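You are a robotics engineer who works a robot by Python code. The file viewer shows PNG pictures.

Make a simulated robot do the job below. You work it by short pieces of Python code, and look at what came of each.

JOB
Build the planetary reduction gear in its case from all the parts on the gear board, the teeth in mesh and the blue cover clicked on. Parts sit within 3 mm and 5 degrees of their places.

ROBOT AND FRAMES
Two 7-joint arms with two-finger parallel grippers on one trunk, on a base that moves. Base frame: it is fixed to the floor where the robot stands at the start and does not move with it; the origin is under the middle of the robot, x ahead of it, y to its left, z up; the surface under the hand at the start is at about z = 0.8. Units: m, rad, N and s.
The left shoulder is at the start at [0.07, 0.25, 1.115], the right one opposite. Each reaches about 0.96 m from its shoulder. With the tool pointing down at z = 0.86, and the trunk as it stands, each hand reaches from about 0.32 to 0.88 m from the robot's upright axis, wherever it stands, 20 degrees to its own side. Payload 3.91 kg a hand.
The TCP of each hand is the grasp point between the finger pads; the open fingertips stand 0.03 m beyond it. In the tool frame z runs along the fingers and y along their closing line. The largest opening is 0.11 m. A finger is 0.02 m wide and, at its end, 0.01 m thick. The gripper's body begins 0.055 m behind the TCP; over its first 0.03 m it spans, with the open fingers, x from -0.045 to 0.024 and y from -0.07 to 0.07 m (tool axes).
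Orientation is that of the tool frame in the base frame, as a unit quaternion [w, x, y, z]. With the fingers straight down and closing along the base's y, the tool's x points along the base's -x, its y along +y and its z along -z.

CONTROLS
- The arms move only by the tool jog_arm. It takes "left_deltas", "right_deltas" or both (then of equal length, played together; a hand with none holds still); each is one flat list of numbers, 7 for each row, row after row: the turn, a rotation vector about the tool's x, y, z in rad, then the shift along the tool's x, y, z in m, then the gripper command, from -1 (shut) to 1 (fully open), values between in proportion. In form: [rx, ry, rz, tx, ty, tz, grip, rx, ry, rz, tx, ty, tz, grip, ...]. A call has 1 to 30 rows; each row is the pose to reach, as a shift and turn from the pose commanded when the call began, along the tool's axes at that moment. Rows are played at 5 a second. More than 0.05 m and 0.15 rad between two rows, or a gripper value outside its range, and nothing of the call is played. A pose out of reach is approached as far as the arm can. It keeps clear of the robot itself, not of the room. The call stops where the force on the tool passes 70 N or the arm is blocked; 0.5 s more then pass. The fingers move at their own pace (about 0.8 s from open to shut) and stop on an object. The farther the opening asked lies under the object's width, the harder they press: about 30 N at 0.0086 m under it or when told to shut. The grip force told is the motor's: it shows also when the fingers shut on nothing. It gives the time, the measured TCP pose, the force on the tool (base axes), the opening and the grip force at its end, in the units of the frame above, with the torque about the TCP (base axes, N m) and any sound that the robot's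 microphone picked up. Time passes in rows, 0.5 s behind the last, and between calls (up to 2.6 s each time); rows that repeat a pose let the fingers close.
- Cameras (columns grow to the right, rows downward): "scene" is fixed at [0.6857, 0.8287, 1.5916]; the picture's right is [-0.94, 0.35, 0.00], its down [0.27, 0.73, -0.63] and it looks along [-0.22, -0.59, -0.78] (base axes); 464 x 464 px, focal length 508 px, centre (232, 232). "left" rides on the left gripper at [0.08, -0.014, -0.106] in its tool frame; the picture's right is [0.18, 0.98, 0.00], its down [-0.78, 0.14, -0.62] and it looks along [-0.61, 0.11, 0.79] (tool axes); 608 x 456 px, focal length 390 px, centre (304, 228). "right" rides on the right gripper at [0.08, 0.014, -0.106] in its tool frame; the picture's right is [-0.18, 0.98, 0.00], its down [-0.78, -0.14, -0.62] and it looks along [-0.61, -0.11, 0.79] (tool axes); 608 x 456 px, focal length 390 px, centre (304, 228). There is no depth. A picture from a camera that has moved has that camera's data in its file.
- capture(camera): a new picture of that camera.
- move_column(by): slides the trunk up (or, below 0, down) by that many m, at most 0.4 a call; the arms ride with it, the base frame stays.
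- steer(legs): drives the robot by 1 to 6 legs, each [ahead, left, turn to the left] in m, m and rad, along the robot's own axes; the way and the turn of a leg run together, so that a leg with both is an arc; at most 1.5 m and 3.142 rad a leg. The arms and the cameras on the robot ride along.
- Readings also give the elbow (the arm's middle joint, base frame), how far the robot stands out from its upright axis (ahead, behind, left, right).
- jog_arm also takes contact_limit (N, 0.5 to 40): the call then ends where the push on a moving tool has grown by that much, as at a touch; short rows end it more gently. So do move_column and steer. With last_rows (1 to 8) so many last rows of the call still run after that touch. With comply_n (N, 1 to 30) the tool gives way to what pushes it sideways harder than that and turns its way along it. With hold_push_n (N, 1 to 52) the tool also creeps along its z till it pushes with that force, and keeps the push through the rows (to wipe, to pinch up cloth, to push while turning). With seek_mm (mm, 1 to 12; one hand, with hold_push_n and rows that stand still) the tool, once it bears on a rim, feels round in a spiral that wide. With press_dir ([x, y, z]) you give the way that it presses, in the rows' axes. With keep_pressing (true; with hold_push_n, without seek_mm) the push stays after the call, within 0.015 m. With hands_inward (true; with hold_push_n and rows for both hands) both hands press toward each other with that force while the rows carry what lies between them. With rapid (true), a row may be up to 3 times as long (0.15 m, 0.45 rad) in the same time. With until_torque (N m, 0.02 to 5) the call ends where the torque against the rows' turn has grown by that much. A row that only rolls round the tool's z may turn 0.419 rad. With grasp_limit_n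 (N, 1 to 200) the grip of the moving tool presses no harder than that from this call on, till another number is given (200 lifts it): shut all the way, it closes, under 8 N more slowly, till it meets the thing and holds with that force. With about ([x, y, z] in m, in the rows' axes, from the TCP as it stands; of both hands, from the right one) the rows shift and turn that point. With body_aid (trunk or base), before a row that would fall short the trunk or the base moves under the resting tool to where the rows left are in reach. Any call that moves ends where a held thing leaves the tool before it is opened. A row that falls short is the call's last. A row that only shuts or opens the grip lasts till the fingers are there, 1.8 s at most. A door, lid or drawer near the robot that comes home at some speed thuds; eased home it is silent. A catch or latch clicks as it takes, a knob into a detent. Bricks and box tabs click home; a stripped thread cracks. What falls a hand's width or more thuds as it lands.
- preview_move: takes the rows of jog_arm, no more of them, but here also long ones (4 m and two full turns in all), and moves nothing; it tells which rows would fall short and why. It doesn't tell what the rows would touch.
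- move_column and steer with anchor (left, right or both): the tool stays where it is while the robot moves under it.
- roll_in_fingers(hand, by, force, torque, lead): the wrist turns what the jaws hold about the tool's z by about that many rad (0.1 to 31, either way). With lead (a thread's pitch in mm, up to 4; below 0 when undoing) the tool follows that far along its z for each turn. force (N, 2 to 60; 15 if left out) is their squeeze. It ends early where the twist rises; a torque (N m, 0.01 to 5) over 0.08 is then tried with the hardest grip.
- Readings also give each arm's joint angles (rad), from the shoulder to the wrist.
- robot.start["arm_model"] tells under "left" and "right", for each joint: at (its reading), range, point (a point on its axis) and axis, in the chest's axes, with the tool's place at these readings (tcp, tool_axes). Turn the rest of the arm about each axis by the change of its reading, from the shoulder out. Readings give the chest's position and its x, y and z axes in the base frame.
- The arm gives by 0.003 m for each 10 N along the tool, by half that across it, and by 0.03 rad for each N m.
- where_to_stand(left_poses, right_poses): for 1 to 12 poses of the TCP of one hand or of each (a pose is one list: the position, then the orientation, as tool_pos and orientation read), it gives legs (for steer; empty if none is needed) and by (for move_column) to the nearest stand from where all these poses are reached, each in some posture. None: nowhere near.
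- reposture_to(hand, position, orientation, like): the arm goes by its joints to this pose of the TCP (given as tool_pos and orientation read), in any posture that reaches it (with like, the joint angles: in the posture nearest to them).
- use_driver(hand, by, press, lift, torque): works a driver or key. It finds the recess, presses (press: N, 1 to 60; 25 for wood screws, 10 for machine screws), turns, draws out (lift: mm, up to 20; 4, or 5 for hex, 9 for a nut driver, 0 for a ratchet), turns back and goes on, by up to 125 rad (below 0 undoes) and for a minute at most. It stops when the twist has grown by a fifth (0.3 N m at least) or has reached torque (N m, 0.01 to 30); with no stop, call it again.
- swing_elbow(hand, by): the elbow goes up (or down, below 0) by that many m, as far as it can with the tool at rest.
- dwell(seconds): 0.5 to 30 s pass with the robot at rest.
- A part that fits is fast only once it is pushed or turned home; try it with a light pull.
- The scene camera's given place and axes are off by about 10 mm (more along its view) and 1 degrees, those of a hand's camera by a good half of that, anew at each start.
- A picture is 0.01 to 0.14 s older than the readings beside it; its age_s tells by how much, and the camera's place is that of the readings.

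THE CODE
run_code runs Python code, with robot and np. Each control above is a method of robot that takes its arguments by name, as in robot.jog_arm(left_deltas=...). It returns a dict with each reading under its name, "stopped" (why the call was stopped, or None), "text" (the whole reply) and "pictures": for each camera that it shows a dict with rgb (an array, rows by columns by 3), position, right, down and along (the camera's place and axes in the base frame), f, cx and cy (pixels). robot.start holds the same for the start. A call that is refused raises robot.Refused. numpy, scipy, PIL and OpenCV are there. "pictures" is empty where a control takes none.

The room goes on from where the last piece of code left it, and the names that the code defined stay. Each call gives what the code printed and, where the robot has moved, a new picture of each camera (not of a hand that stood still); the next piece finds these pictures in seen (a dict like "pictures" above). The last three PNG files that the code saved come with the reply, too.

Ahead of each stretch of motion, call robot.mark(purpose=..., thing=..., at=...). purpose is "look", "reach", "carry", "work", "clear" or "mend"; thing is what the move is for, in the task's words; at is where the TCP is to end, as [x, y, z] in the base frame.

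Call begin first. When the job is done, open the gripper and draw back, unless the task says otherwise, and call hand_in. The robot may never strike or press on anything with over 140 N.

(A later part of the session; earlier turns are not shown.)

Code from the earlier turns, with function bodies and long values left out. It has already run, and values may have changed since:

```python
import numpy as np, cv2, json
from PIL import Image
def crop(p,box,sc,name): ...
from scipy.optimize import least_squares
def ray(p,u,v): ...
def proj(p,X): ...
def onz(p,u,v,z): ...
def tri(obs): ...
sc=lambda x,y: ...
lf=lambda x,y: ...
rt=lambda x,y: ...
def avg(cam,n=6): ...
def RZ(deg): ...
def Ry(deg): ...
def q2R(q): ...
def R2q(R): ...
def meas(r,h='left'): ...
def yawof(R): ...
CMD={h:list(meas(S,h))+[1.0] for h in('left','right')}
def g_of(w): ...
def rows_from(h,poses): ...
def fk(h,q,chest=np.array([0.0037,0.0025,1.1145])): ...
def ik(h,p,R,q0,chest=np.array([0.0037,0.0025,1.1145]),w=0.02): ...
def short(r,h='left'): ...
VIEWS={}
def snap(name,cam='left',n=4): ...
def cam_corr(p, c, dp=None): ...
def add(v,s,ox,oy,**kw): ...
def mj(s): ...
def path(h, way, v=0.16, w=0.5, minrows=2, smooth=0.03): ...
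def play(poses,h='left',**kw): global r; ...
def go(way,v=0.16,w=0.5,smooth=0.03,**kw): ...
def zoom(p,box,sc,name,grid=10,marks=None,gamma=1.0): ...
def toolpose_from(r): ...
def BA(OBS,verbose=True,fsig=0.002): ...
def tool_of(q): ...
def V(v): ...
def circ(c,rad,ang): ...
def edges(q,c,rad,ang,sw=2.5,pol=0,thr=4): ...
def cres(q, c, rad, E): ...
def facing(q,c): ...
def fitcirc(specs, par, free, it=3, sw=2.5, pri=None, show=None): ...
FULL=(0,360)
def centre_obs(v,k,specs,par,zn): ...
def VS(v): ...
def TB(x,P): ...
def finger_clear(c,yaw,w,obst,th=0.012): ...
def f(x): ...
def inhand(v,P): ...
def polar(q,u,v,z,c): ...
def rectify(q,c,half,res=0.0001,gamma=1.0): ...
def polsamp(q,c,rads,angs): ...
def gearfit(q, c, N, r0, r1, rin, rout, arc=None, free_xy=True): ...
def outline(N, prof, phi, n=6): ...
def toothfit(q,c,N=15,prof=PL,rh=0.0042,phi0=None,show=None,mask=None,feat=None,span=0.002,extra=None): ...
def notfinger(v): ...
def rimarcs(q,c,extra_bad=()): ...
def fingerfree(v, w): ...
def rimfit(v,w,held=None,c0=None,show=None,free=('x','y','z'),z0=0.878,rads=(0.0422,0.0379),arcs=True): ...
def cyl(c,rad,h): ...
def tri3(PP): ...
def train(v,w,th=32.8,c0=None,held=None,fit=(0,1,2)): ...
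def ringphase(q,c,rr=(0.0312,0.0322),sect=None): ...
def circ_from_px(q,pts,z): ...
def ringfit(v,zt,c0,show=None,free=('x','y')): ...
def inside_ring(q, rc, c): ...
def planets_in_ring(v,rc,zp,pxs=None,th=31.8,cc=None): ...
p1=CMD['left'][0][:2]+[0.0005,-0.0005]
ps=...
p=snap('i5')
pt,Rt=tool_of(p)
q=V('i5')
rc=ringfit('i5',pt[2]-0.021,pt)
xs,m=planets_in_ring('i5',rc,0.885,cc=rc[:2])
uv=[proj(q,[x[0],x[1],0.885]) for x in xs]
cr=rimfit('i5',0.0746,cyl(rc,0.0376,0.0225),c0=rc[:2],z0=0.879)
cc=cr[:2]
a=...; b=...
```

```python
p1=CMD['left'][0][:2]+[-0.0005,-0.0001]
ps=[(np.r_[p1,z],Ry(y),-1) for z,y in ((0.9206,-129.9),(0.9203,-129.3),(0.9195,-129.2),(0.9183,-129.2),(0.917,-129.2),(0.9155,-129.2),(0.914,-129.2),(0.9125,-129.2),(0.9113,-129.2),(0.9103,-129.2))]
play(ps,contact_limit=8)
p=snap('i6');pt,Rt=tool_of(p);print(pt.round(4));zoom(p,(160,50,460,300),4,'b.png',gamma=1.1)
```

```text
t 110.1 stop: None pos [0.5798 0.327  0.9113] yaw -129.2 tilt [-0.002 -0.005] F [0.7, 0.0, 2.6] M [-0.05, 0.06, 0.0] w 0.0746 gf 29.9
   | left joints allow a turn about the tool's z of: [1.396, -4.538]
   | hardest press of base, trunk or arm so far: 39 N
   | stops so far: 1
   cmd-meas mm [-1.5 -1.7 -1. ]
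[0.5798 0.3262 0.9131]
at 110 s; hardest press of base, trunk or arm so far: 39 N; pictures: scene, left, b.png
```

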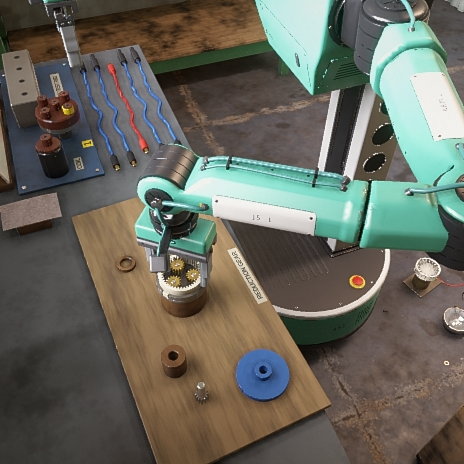

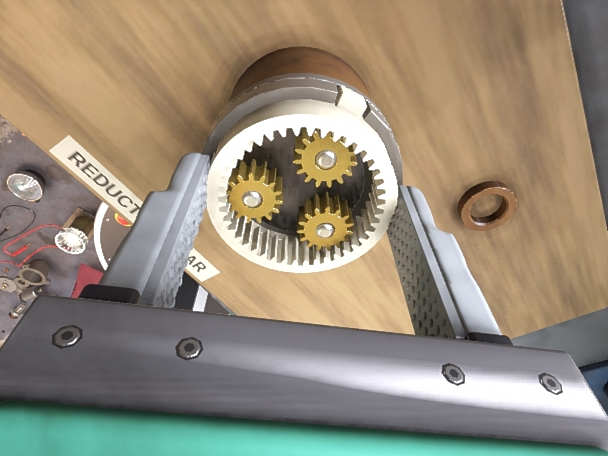

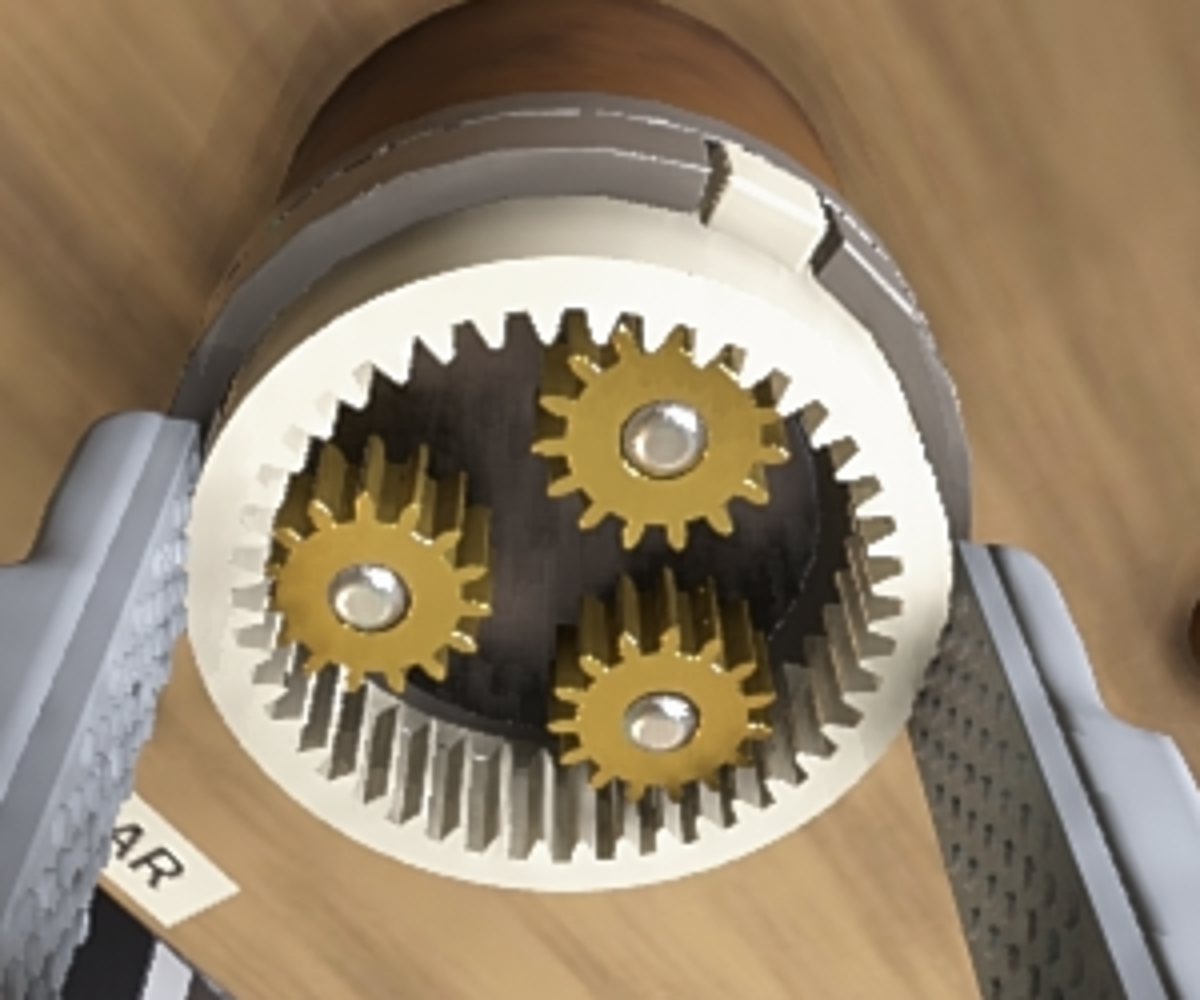

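```python
p0=CMD['left'][0].copy()+[0,0,0.0005];R_=CMD['left'][1]
robot.mark(purpose='clear',thing='ring gear',at=[0.581,0.334,0.945])
g=g_of(0.085)
ps=[(p0,R_,g)]+[(p0+[dx,dy,dz],Ry(y),gg) for dx,dy,dz,y,gg in((0,0,0.004,-129.2,g),(0,0,0.013,-129.2,g),(0.0,0.001,0.023,-127,g),(0.001,0.004,0.031,-122,g),(0.002,0.008,0.034,-118,g))]
play(ps)
p=snap('i7');pt,Rt=tool_of(p);print(pt.round(4));zoom(p,(160,30,460,280),4,'b.png',gamma=1.1)
q=V('i7');rc7=ringfit('i7',0.891,[0.579,0.3255])
xs,m=planets_in_ring('i7',rc7,0.885,cc=rc7[:2]);print('carrier-ring',(m-rc7[:2])*1000);ringphase(q,rc7)
print(tri([(V('h1'),248,283),(VS('s2'),60+564/4,170+860/4)]),onz(V('h1'),248,283,0.859))
```

```text
t 111.9 stop: None pos [0.5799 0.3339 0.9441] yaw -118.0 tilt [-0.001 -0.003] F [-0.6, -0.6, -0.6] M [-0.02, 0.01, 0.01] w 0.0844 gf 0.0
   | left joints allow a turn about the tool's z of: [1.571, -4.363]
   | hardest press of base, trunk or arm so far: 39 N
   | stops so far: 1
   cmd-meas mm [ 0.4 -0.6  0.7]
[0.5803 0.334  0.9443]
{'x': 0.5781, 'y': 0.3261, 'zt': 0.891, 'ro': 0.0376} mad px 0.09 [81]
{'x': 0.5781, 'y': 0.3261, 'zt': 0.891, 'ro': 0.0376} mad px 0.12 [82]
gear [0.5945 0.3362] tooth 10.3 score 0.63
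gear [0.5602 0.3347] tooth 11.1 score 0.71
gear [0.5788 0.3058] tooth 10.3 score 0.72
centre [0.5778 0.3256] r [19.78 19.86 19.81] ang [ 32.6 152.6 -87.2]
carrier-ring [-0.32555032 -0.51781017]
gap phase by sector [(13, 47, 8.45), (39, 48, 8.55), (64, 60, 8.53), (90, 52, 8.37), (116, 10, 7.51), (141, 12, 8.1), (167, 27, 8.28), (193, 31, 0.44), (219, 26, 0.2), (244, 38, 8.49), (270, 45, 0.1), (296, 39, 0.16), (321, 42, 8.4), (347, 45, 8.42)]
(array([0.60308229, 0.50051877, 0.85140904]), [array([0.3, 0.1]), array([0.1, 0. ])]) [0.60708489 0.5076169  0.859     ]
at 112 s; hardest press of base, trunk or arm so far: 39 N; pictures: scene, left, b.png, a.png
```

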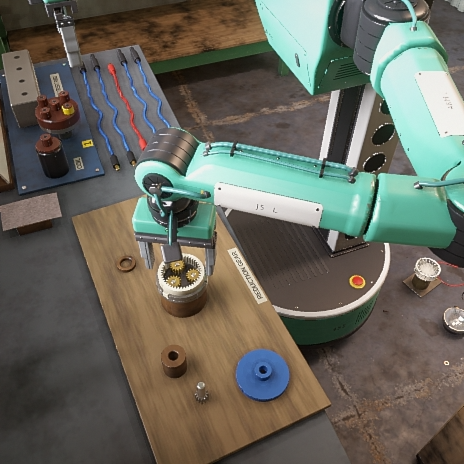

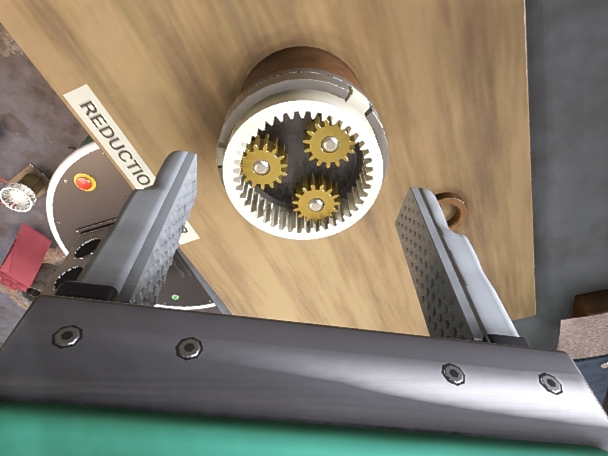

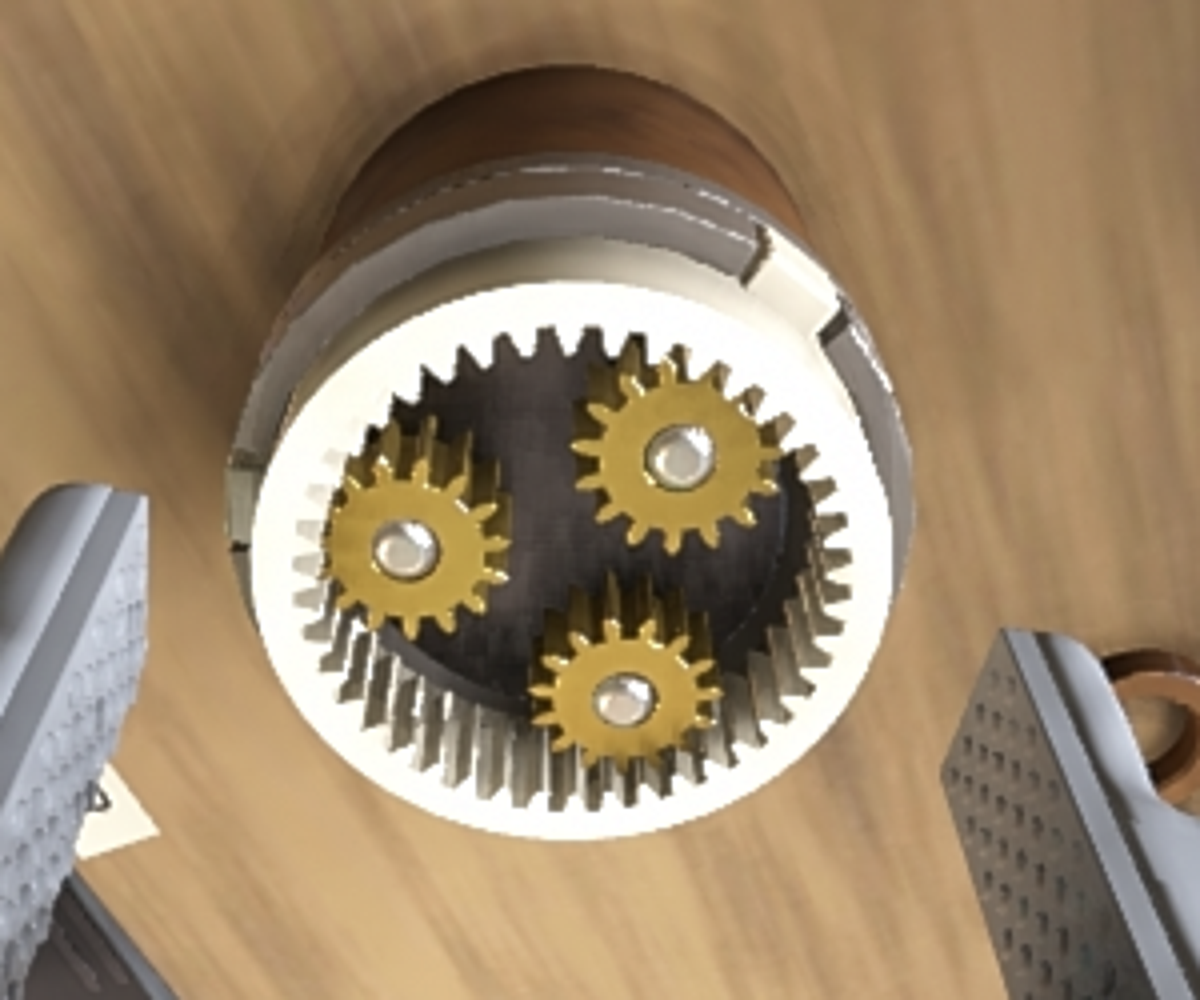

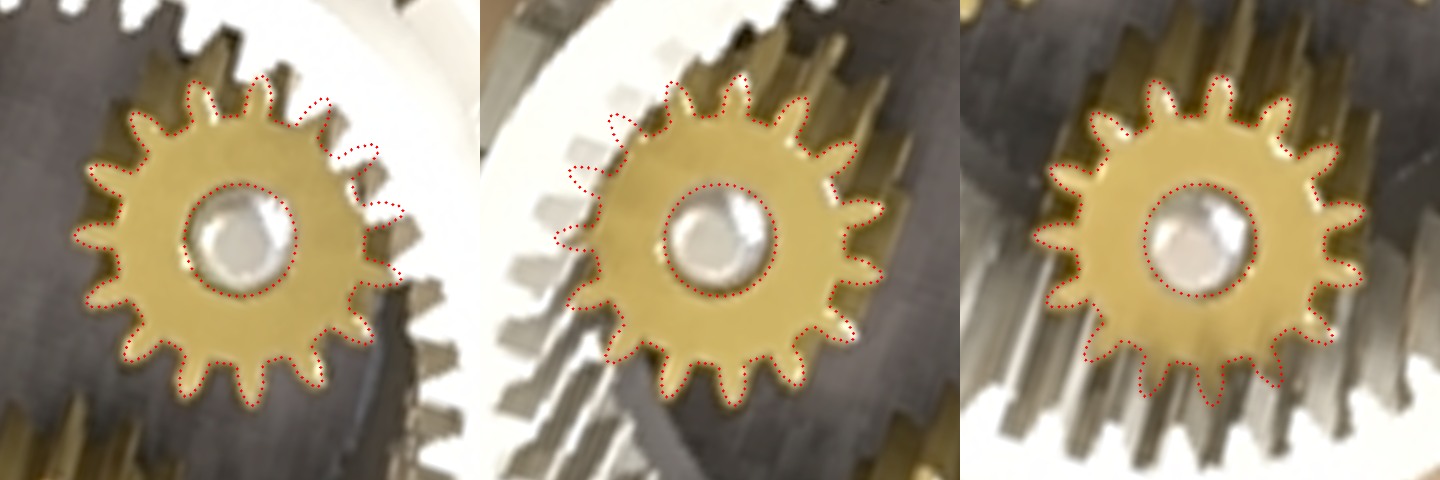

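```python
robot.mark(purpose='reach',thing='sun gear',at=[0.606,0.505,0.874])
g=g_of(0.036)
go([((0.593,0.42,0.945),Ry(-108),g_of(0.05)),((0.605,0.499,0.925),Ry(-100),g),((0.606,0.505,0.90),Ry(-100),g)],v=0.13,smooth=0.02)
p=snap('j1',n=8);print(tool_of(p)[0].round(4));zoom(p,(250,100,360,210),9,'b.png',gamma=0.8)
```

```text
t 114.3 stop: None pos [0.6065 0.5048 0.8993] yaw -100.1 tilt [ 0.001 -0.004] F [0.7, -1.0, 0.3] M [0.0, -0.04, -0.01] w 0.0364 gf 0.1
   | left joints allow a turn about the tool's z of: [1.396, -4.538]
   | hardest press of base, trunk or arm so far: 39 N
   | stops so far: 1
   cmd-meas mm [-0.5  0.2  0.7]
[0.6069 0.5058 0.8979]
at 114 s; hardest press of base, trunk or arm so far: 39 N; pictures: scene, left, b.png
```

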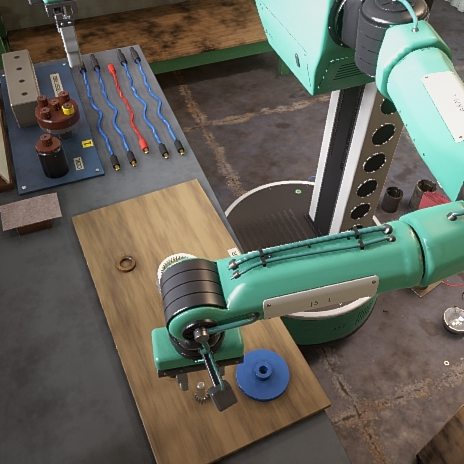

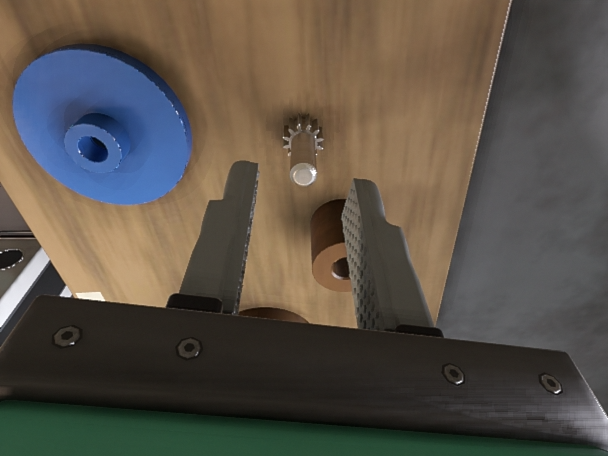

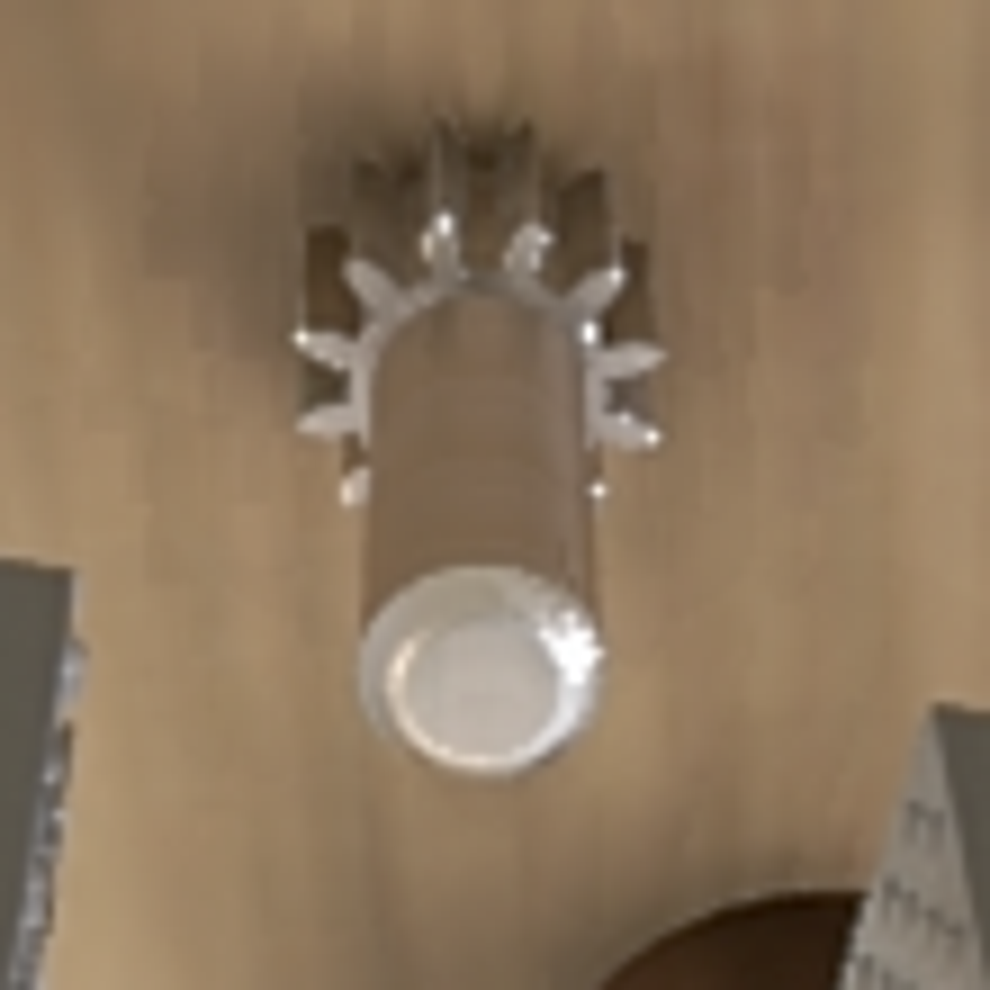

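```python
q=V('j1')
def tipfit(q,px,z,N=12):
    P=np.array([onz(q,u,v,z)[:2] for u,v in px]);cx_,cy_,r_=circ_from_px(q,px,z)
    a=np.arctan2(P[:,1]-cy_,P[:,0]-cx_);ph=np.degrees(np.angle(np.exp(1j*N*a).mean()))/N
    def f(x):
        k=np.round((np.degrees(a)-ph)/(360/N));b=np.radians(x[2]+k*360/N);return (np.c_[x[0]+x[3]*np.cos(b),x[1]+x[3]*np.sin(b)]-P).ravel()*1000
    s=least_squares(f,[cx_,cy_,ph,r_],x_scale=[.001,.001,1,.001]);print('z',z,'c',s.x[:2].round(4),'tooth %.1f'%(s.x[2]%(360/N)),'r %.4f'%s.x[3],'rms %.2f'%np.sqrt((s.fun**2).mean()));return s.x
tips=[(250+a/9,100+b/9) for a,b in[(296,428),(294,337),(345,261),(441,214),(545,225),(624,270),(667,353),(662,440),(345,502)]]
for z in(0.823,0.8245,0.826): sx=tipfit(q,tips,z)
tipsb=[(250+a/9,100+b/9) for a,b in[(308,232),(357,162),(443,118),(530,120),(604,170),(645,243)]]
tipfit(q,tipsb,0.8122)
for z in(0.853,0.856,0.859):print(z,onz(q,250+482/9,100+692/9,z).round(4),np.linalg.norm(onz(q,250+362/9,100+672/9,z-0.002)-onz(q,250+602/9,100+672/9,z-0.002)).round(4))
zoom(q,(5,35,205,215),5,'a.png',gamma=0.7)
```

```text
z 0.823 c [0.6075 0.5051] tooth 12.4 r 0.0106 rms 0.16
z 0.8245 c [0.6075 0.5059] tooth 12.4 r 0.0105 rms 0.16
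z 0.826 c [0.6075 0.5066] tooth 12.4 r 0.0104 rms 0.16
z 0.8122 c [0.6073 0.5068] tooth 12.7 r 0.0100 rms 0.12
0.853 [0.6073 0.5036 0.853 ] 0.012
0.856 [0.6072 0.5054 0.856 ] 0.0117
0.859 [0.6072 0.5072 0.859 ] 0.0115
at 114 s; hardest press of base, trunk or arm so far: 39 N; pictures: a.png
```

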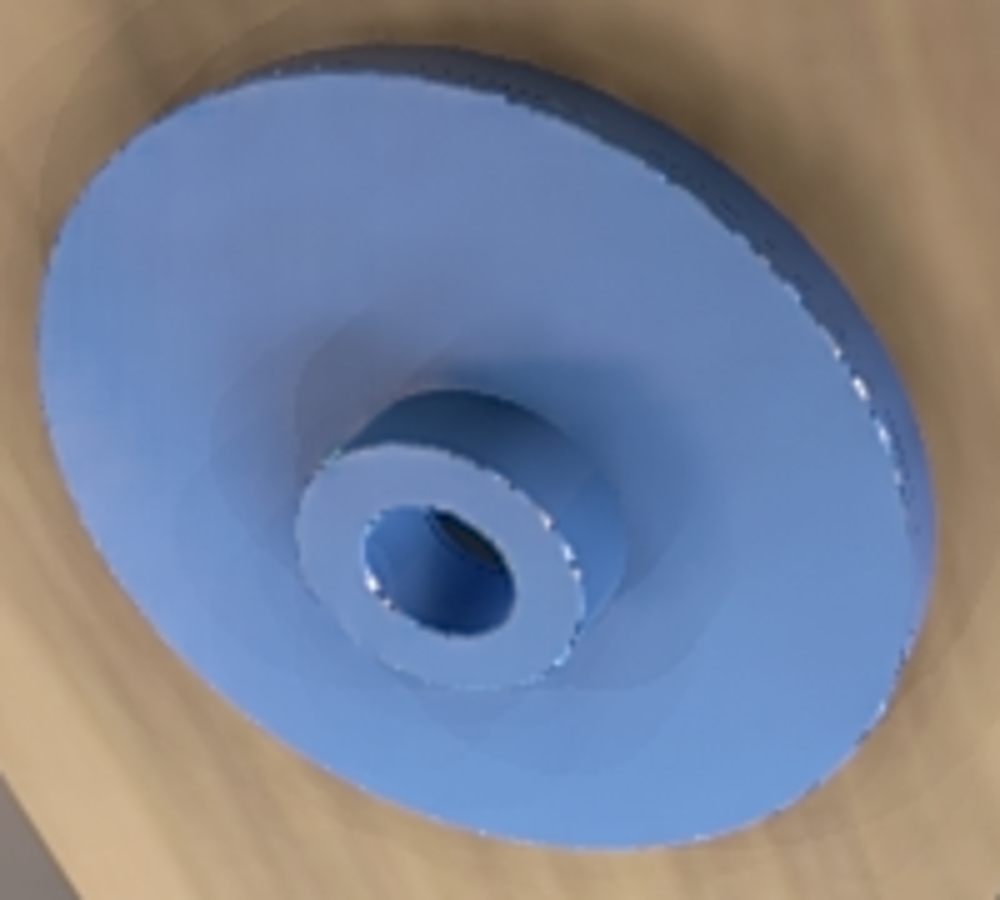

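```python
pg=np.array([0.6072,0.5057,0.870]);R_=Ry(-100)
ps=path('left',[(pg,R_,g_of(0.024))],v=0.06)
ps+=[(pg,R_,-1.0)]
play(ps)
p=snap('j2',n=8);pt,Rt=tool_of(p);print(pt.round(4));zoom(p,(250,120,360,230),9,'b.png',gamma=0.7)
```

```text
t 116.0 stop: None pos [0.6076 0.5056 0.8699] yaw -100.1 tilt [-0.003 -0.003] F [0.8, 0.6, -1.1] M [0.01, 0.04, 0.02] w 0.0108 gf 30.1
   | left joints allow a turn about the tool's z of: [1.396, -4.538]
   | hardest press of base, trunk or arm so far: 39 N
   | stops so far: 1
   cmd-meas mm [-0.4  0.1  0.1]
[0.6098 0.5057 0.8695]
at 116 s; hardest press of base, trunk or arm so far: 39 N; pictures: scene, left, b.png
```

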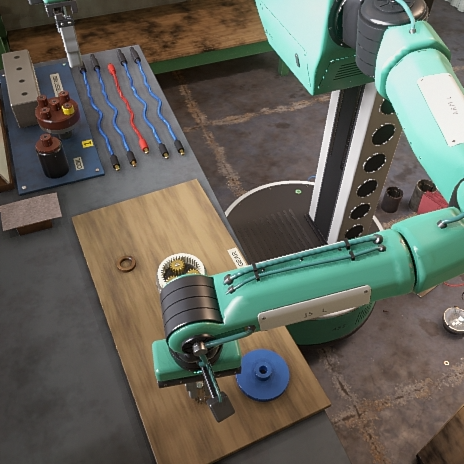

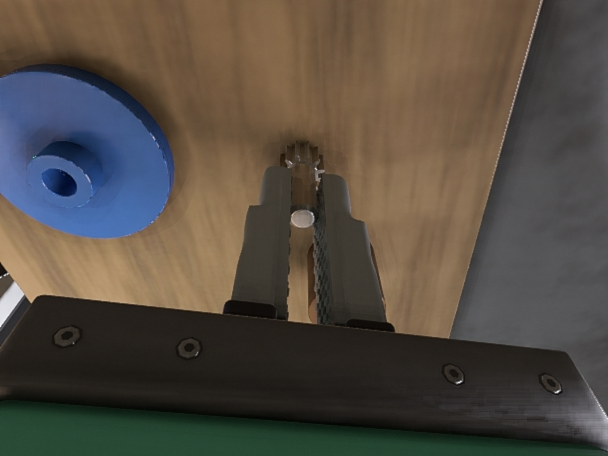

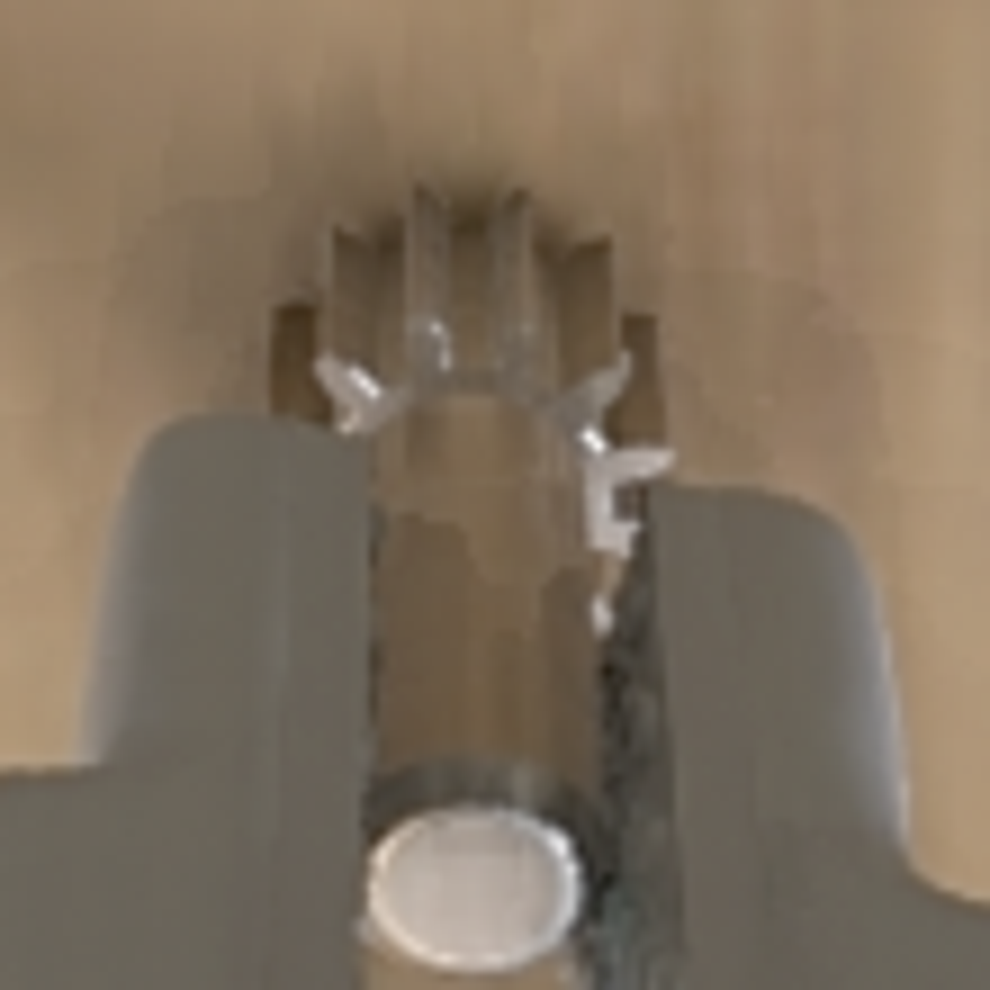

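```python
q=V('j2')
def tipfit2(q,sets,rt=0.0104,N=12,c0=None,ph0=0):
    P=np.vstack([[onz(q,u,v,z)[:2] for u,v in px] for px,z in sets]);a=np.degrees(np.arctan2(P[:,1]-c0[1],P[:,0]-c0[0]));k=np.round((a-ph0)/(360/N))
    def f(x):
        b=np.radians(x[2]+k*360/N);return (np.c_[x[0]+rt*np.cos(b),x[1]+rt*np.sin(b)]-P).ravel()*1000
    s=least_squares(f,[c0[0],c0[1],ph0],x_scale=[.001,.001,1]);print('c',s.x[:2].round(4),'tooth %.1f'%(s.x[2]%(360/N)),'rms %.2f'%np.sqrt((s.fun**2).mean()));return s.x
SB=[(250+a/9,120+b/9) for a,b in[(272,305),(333,226),(417,184),(527,189),(610,238),(656,316)]]
ST=[(250+a/9,120+b/9) for a,b in[(316,357),(629,355),(678,456)]]
for sets in([(SB,0.8125)],[(ST,0.8245)],[(SB,0.8125),(ST,0.8245)]):
    sx=tipfit2(q,sets,c0=pt,ph0=12.4);print(inhand('j2',[sx[0],sx[1],sets[0][1]]).round(4),(sx[2]-yawof(Rt))%30)
print(inhand('j2',onz(q,250+475/9,120+889/9,0.857)).round(4))
SUNH=inhand('j2',[sx[0],sx[1],0.8125])
robot.mark(purpose='carry',thing='sun gear',at=[0.578,0.3255,0.93])
yw=-100.1+(30.3-sx[2]);R_=Ry(yw);print(yw)
tgt=np.array([0.5775,0.3255])-(R_@SUNH)[:2];print(tgt)
go([((0.607,0.505,0.93),Ry(-99),-1),((0.60,0.465,0.972),Ry(-95),-1),((tgt[0]+0.002,tgt[1]+0.014,0.975),R_,-1),((tgt[0],tgt[1],0.965),R_,-1),((tgt[0],tgt[1],0.947),R_,-1)],v=0.10,smooth=0.015)
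p=snap('j3',n=8);pt,Rt=tool_of(p);print(pt.round(4));zoom(p,(210,60,400,250),6,'b.png',gamma=0.8)
```

```text
c [0.6092 0.5054] tooth 12.8 rms 0.22
[-0.0001 -0.0005  0.057 ] 22.900914933233196
c [0.6094 0.5047] tooth 13.8 rms 0.25
[-0.0009 -0.0001  0.045 ] 23.86503125102149
c [0.6092 0.5052] tooth 12.7 rms 0.34
[-0.0003 -0.0004  0.057 ] 22.806960148010873
[-0.001  -0.0001  0.0125]
-82.52104329576633
[0.5778816  0.32588629]
t 120.1 stop: None pos [0.577  0.3269 0.947 ] yaw -82.5 tilt [0. 0.] F [-0.8, 0.5, -0.6] M [-0.02, 0.0, 0.03] w 0.0108 gf 30.2
   | left joints allow a turn about the tool's z of: [2.094, -3.665]
   | hardest press of base, trunk or arm so far: 39 N
   | stops so far: 1
   cmd-meas mm [ 0.9 -1.   0. ]
[0.5772 0.326  0.9476]
at 120 s; hardest press of base, trunk or arm so far: 39 N; pictures: scene, left, b.png
```

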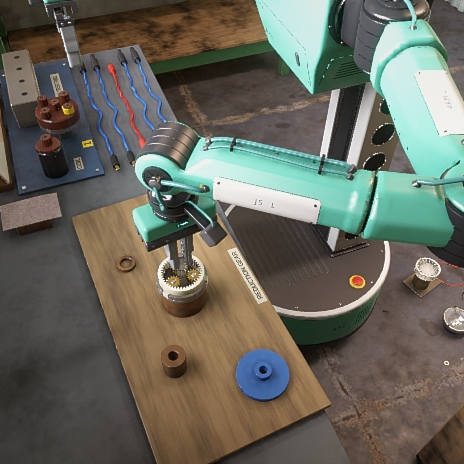

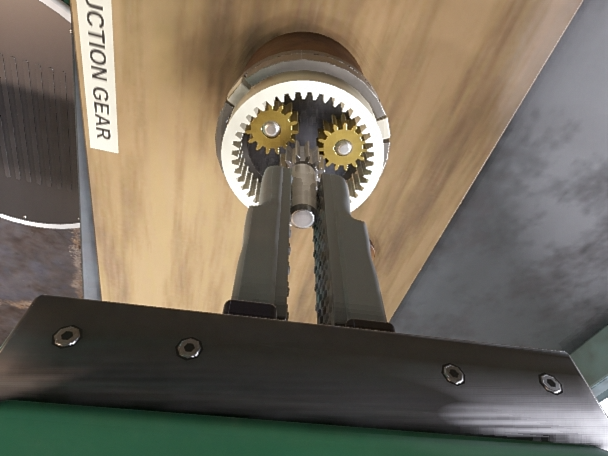

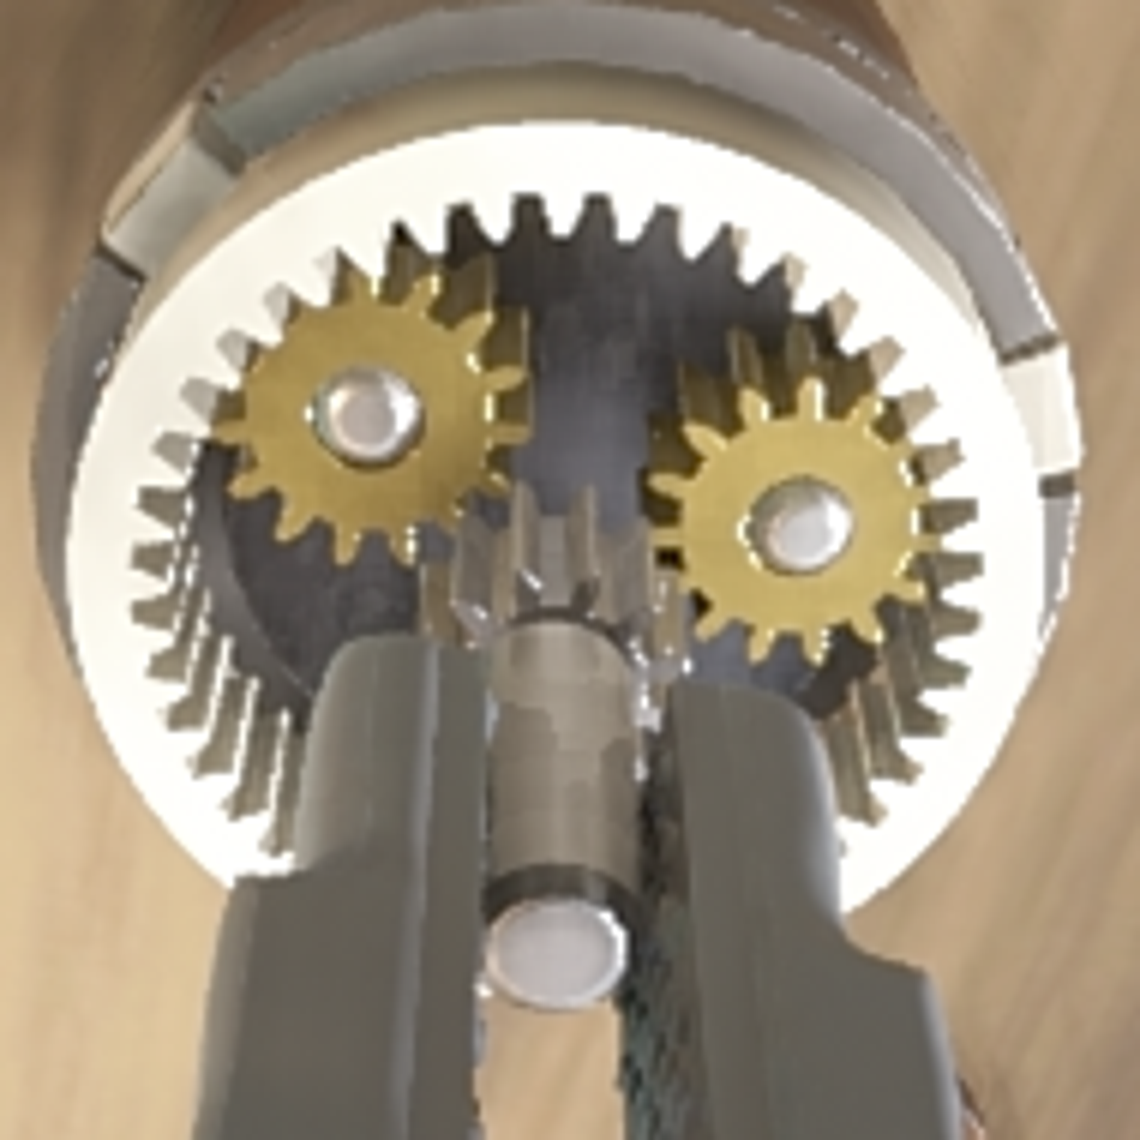

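```python
def sun_offset(v,zp=0.8855):
    q=V(v);pt,Rt=tool_of(VIEWS[v]);Q=V('j2');p2,R2=tool_of(VIEWS['j2'])
    P=dict(x=pt[0],y=pt[1],zt=0.891,ro=.0376)
    for sw in(7,2.5): P=fitcirc([(q,'zt','ro',[(-115,115)],0)],P,['x','y'],sw=sw,it=3)
    P=fitcirc([(q,'zt','ro',[(-115,115)],0)],P,['x','y','zt'],sw=1.5,it=2)
    rc=np.array([P['x'],P['y'],P['zt']]);zp=rc[2]-0.0057;xs=[]
    for k in(0,1):
        a=np.radians(32.7+120*k);c=np.array([rc[0]+0.0199*np.cos(a),rc[1]+0.0199*np.sin(a),zp])
        xs.append(toothfit(q,c,span=0.001,mask=inside_ring(q,rc,c)))
    d=xs[1][:2]-xs[0][:2];L=np.linalg.norm(d);d/=L;n=np.array([-d[1],d[0]]);m=(xs[0][:2]+xs[1][:2])/2+n*L/np.sqrt(12)
    th=np.degrees(np.arctan2(d[1],d[0]))%360-150;lam=[((x[2]-th+12)%24-12) for x in xs]
    zb=pt[2]-0.057;sb=tipfit2(q,[(SB,zb)],rt=0.0101,c0=pt,ph0=(22.8+yawof(Rt))%30)
    print('L',round(L,4),'zp',round(zp,4),'zb',round(zb,4),'theta %.1f'%th,np.round(lam,1),'want %.1f'%(th-np.mean(lam)*1.25),'planets-ring',((m-rc[:2])*1000).round(2),'planets-sun',((m-sb[:2])*1000).round(2))
    return m-sb[:2]
off=sun_offset('j3')
zoom(V('j3'),(260,125,345,190),12,'a.png',gamma=0.8,marks=[(np.array(SB),(255,0,0))]);
```

```text
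{'x': 0.5776, 'y': 0.325, 'zt': 0.891, 'ro': 0.0376} mad px 0.19 [74]
{'x': 0.5775, 'y': 0.325, 'zt': 0.891, 'ro': 0.0376} mad px 0.24 [74]
{'x': 0.5775, 'y': 0.3252, 'zt': 0.892, 'ro': 0.0376} mad px 0.12 [74]
gear [0.5941 0.3356] tooth 10.6 score 0.74
gear [0.5598 0.3341] tooth 11.1 score 0.57
c [0.5766 0.3259] tooth 0.3 rms 0.13
L 0.0344 zp 0.8863 zb 0.8906 theta 32.5 [2.1 2.6] want 29.5 planets-ring [-0.07 -0.28] planets-sun [ 0.76 -0.92]
at 120 s; hardest press of base, trunk or arm so far: 39 N; pictures: a.png
```

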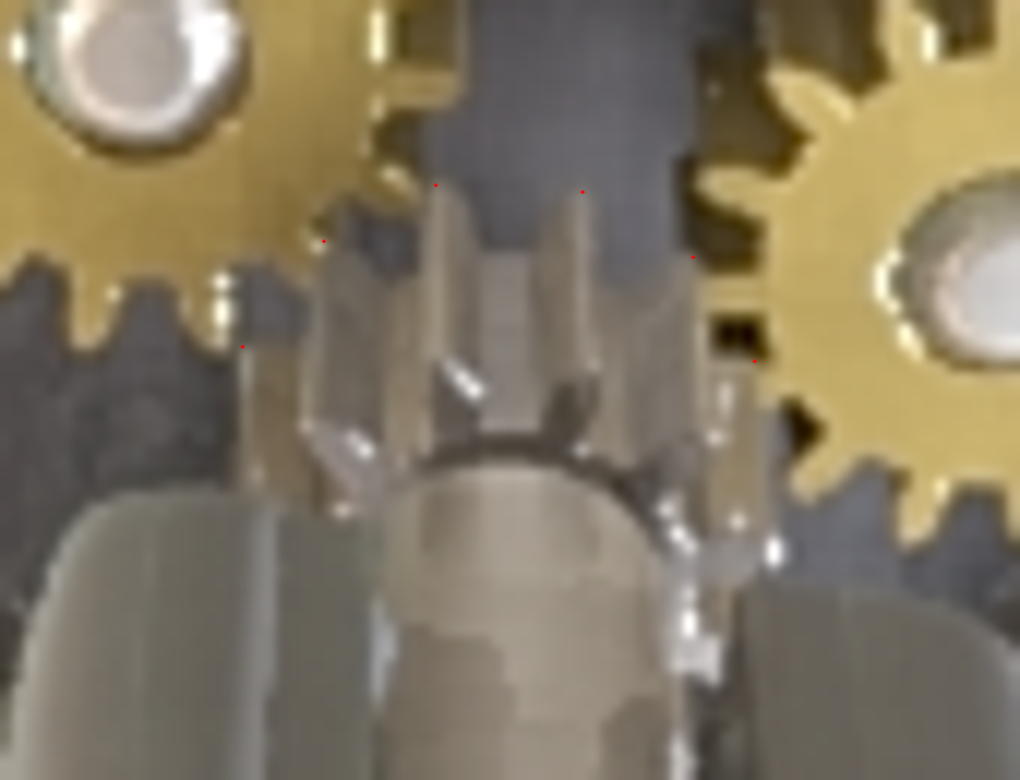

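```python
p1=CMD['left'][0][:2]+[0.0004,-0.0006];R_=Ry(-83.0)
ps=[(np.r_[p1,z],R_,-1) for z in (0.9462,0.945,0.944)]
play(ps,contact_limit=4)
p=snap('j4',n=6);pt,Rt=tool_of(p);print(pt.round(4))
off=sun_offset('j4')
zoom(V('j4'),(260,125,345,190),12,'a.png',gamma=0.8,marks=[(np.array(SB),(255,0,0))]);
```

```text
t 121.0 stop: None pos [0.5788 0.324  0.9432] yaw -83.0 tilt [-0.001 -0.001] F [0.6, 1.2, -0.5] M [0.01, 0.01, -0.01] w 0.0108 gf 30.1
   | left joints allow a turn about the tool's z of: [2.094, -3.665]
   | hardest press of base, trunk or arm so far: 39 N
   | stops so far: 1
   cmd-meas mm [-0.5  1.3  0.8]
[0.5786 0.3249 0.9443]
{'x': 0.5772, 'y': 0.3252, 'zt': 0.891, 'ro': 0.0376} mad px 0.19 [76]
{'x': 0.5772, 'y': 0.3252, 'zt': 0.891, 'ro': 0.0376} mad px 0.14 [75]
{'x': 0.5772, 'y': 0.3254, 'zt': 0.8916, 'ro': 0.0376} mad px 0.11 [74]
gear [0.5938 0.3358] tooth 10.3 score 0.70
gear [0.5595 0.3343] tooth 11.2 score 0.63
c [0.578  0.3249] tooth 29.8 rms 0.14
L 0.0343 zp 0.8859 zb 0.8873 theta 32.5 [1.8 2.7] want 29.7 planets-ring [-0.08 -0.24] planets-sun [-0.89  0.24]
at 121 s; hardest press of base, trunk or arm so far: 39 N; pictures: scene, a.png
```

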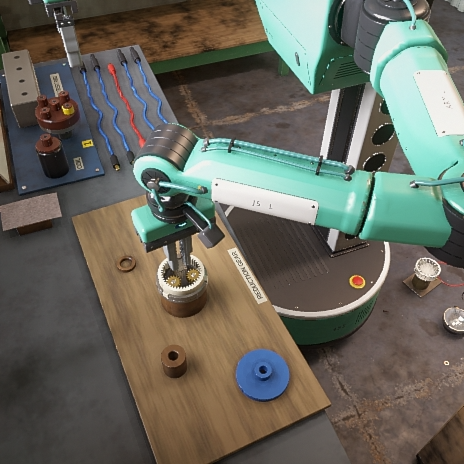

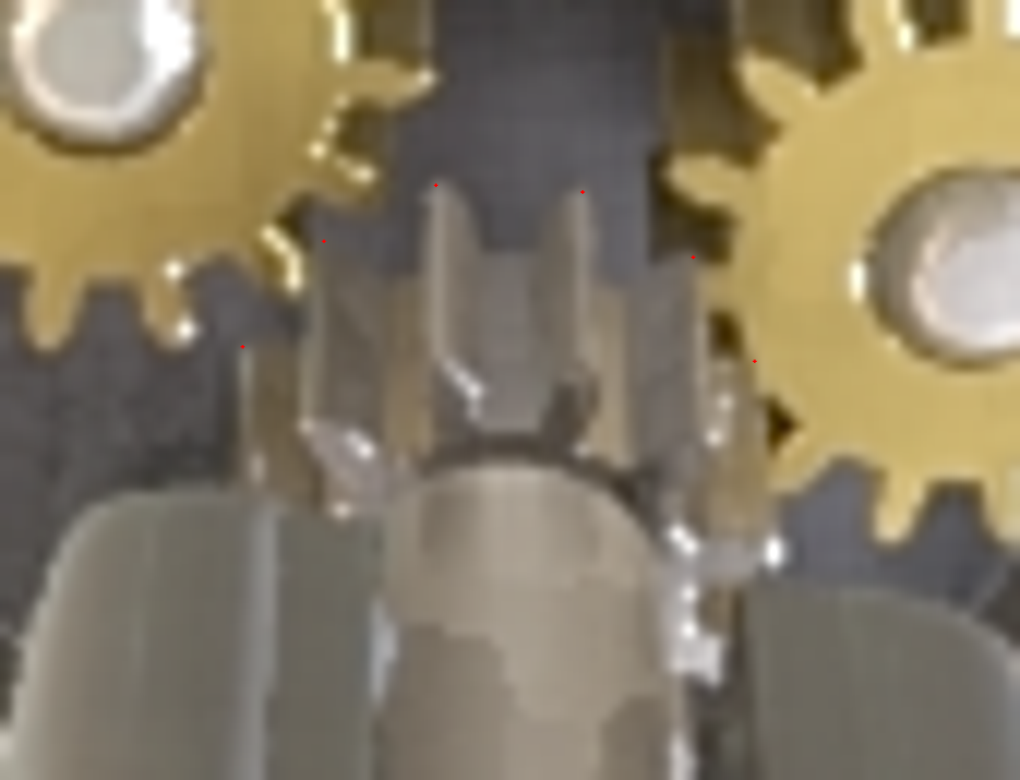

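```python
p1=CMD['left'][0][:2]+[-0.0006,0.0002]
ps=[(np.r_[p1,z],R_,-1) for z in (0.9438,0.9432,0.9425,0.9417,0.9408,0.9396,0.938,0.9363,0.9346,0.933,0.9317,0.9307)]
play(ps,contact_limit=5)
p=snap('j5',n=6);pt,Rt=tool_of(p);print(pt.round(4))
zoom(V('j5'),(210,70,400,240),6,'a.png',gamma=0.8,marks=[(np.array(SB),(255,0,0))]);
```

```text
t 123.9 stop: None pos [0.5792 0.3263 0.9301] yaw -83.0 tilt [-0.001 -0.001] F [0.8, 1.4, -0.2] M [-0.01, 0.03, 0.01] w 0.0108 gf 29.8
   | left joints allow a turn about the tool's z of: [2.094, -3.665]
   | hardest press of base, trunk or arm so far: 39 N
   | stops so far: 1
   cmd-meas mm [-1.5 -0.8  0.6]
[0.5792 0.3259 0.9301]
at 124 s; hardest press of base, trunk or arm so far: 39 N; pictures: scene, left, a.png
```

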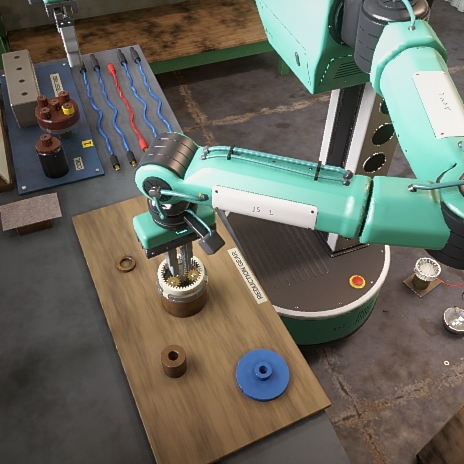

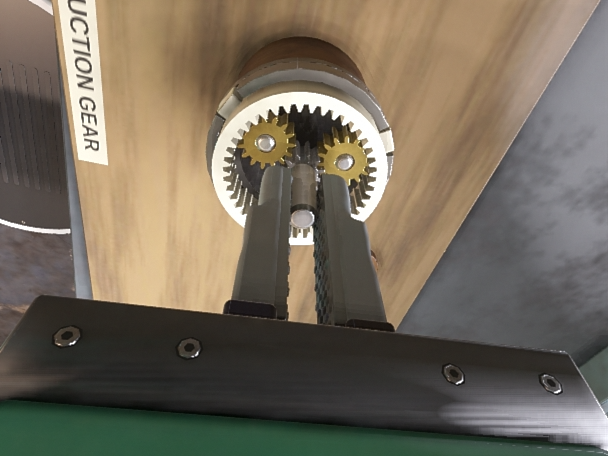

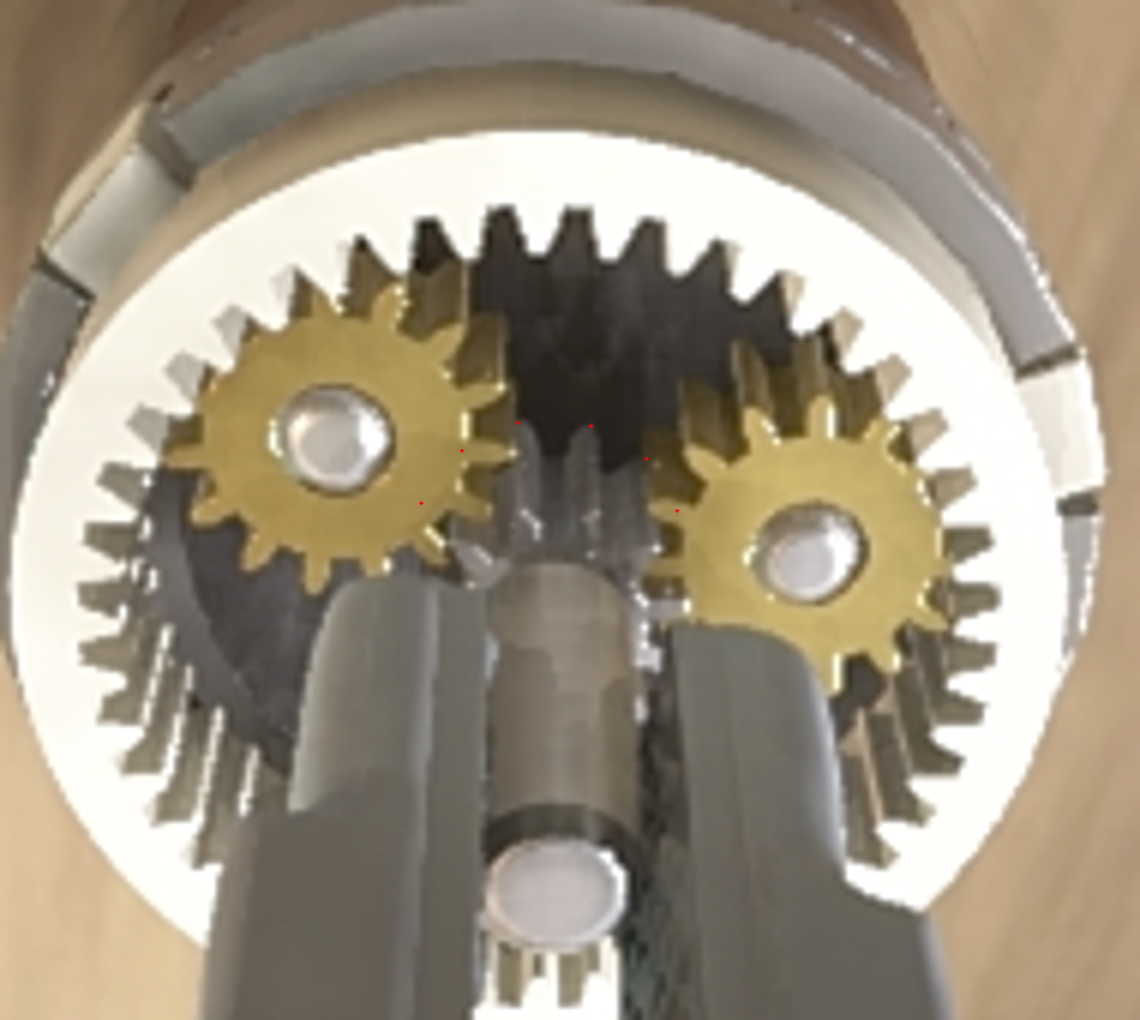

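```python
p0=CMD['left'][0].copy()+[0.0004,0,-0.0008];R_=CMD['left'][1]
robot.mark(purpose='clear',thing='sun gear',at=[0.575,0.333,0.965])
g=g_of(0.026)
ps=[(p0,R_,-1.0),(p0,R_,g)]+[(p0+[dx,dy,dz],R_,gg) for dx,dy,dz,gg in((0,0,0.005,g_of(0.04)),(0,0,0.015,g_of(0.06)),(0.0,0.0,0.026,g_of(0.08)),(-0.001,0.003,0.033,g_of(0.08)),(-0.003,0.007,0.036,g_of(0.08)))]
play(ps)
p=snap('j6',n=6);pt,Rt=tool_of(p);print(pt.round(4));zoom(p,(210,40,400,220),6,'b.png',gamma=0.8)
q=V('j1');q2=V('g1')
print(circ_from_px(q,[(5+a/5,35+b/5) for a,b in[(38,350),(330,72),(750,245),(630,850),(200,675)]],0.823))
print(circ_from_px(q,[(5+a/5,35+b/5) for a,b in[(297,520),(400,443),(583,600),(480,690)]],0.837))
cov=fitcirc([(q,'zt','ro',FULL,0),(q,'zb','ro',(-60,60),0),(q,'zh','rh',(-90,90),0),(q,'zh','ri',FULL,0),(q,'zt','rh',(-60,60),0),(q2,'zt','ro',(100,260),0),(q2,'zh','ri',FULL,0),(q2,'zh','rh',(-90,90),0)],dict(x=.507,y=.507,zt=.823,zb=.8125,zh=.837,ro=.0415,rh=.0125,ri=.0065),['x','y','zt','zh','ro','rh','ri'],sw=6,it=5,show='a.png')
```

```text
t 125.8 stop: None pos [0.5767 0.3317 0.9641] yaw -83.0 tilt [-0.003 -0.   ] F [-0.5, 0.2, 0.2] M [-0.02, 0.0, 0.02] w 0.0798 gf 0.0
   | left joints allow a turn about the tool's z of: [2.094, -3.665]
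   | hardest press of base, trunk or arm so far: 39 N
   | stops so far: 1
   cmd-meas mm [-1.6  0.8  1.8]
[0.5748 0.3311 0.9654]
(np.float64(0.5087154778377923), np.float64(0.5085012315415067), np.float64(0.040779877745986466))
(np.float64(0.5094922610672903), np.float64(0.5091386258626132), np.float64(0.012613600137115048))
{'x': 0.5069, 'y': 0.5069, 'zt': 0.8197, 'zb': 0.8125, 'zh': 0.8383, 'ro': 0.0415, 'rh': 0.0127, 'ri': 0.0067} mad px 0.23 [115, 2, 10, 20, 34, 0, 120, 58]
at 126 s; hardest press of base, trunk or arm so far: 39 N; pictures: scene, left, b.png, a.png
```

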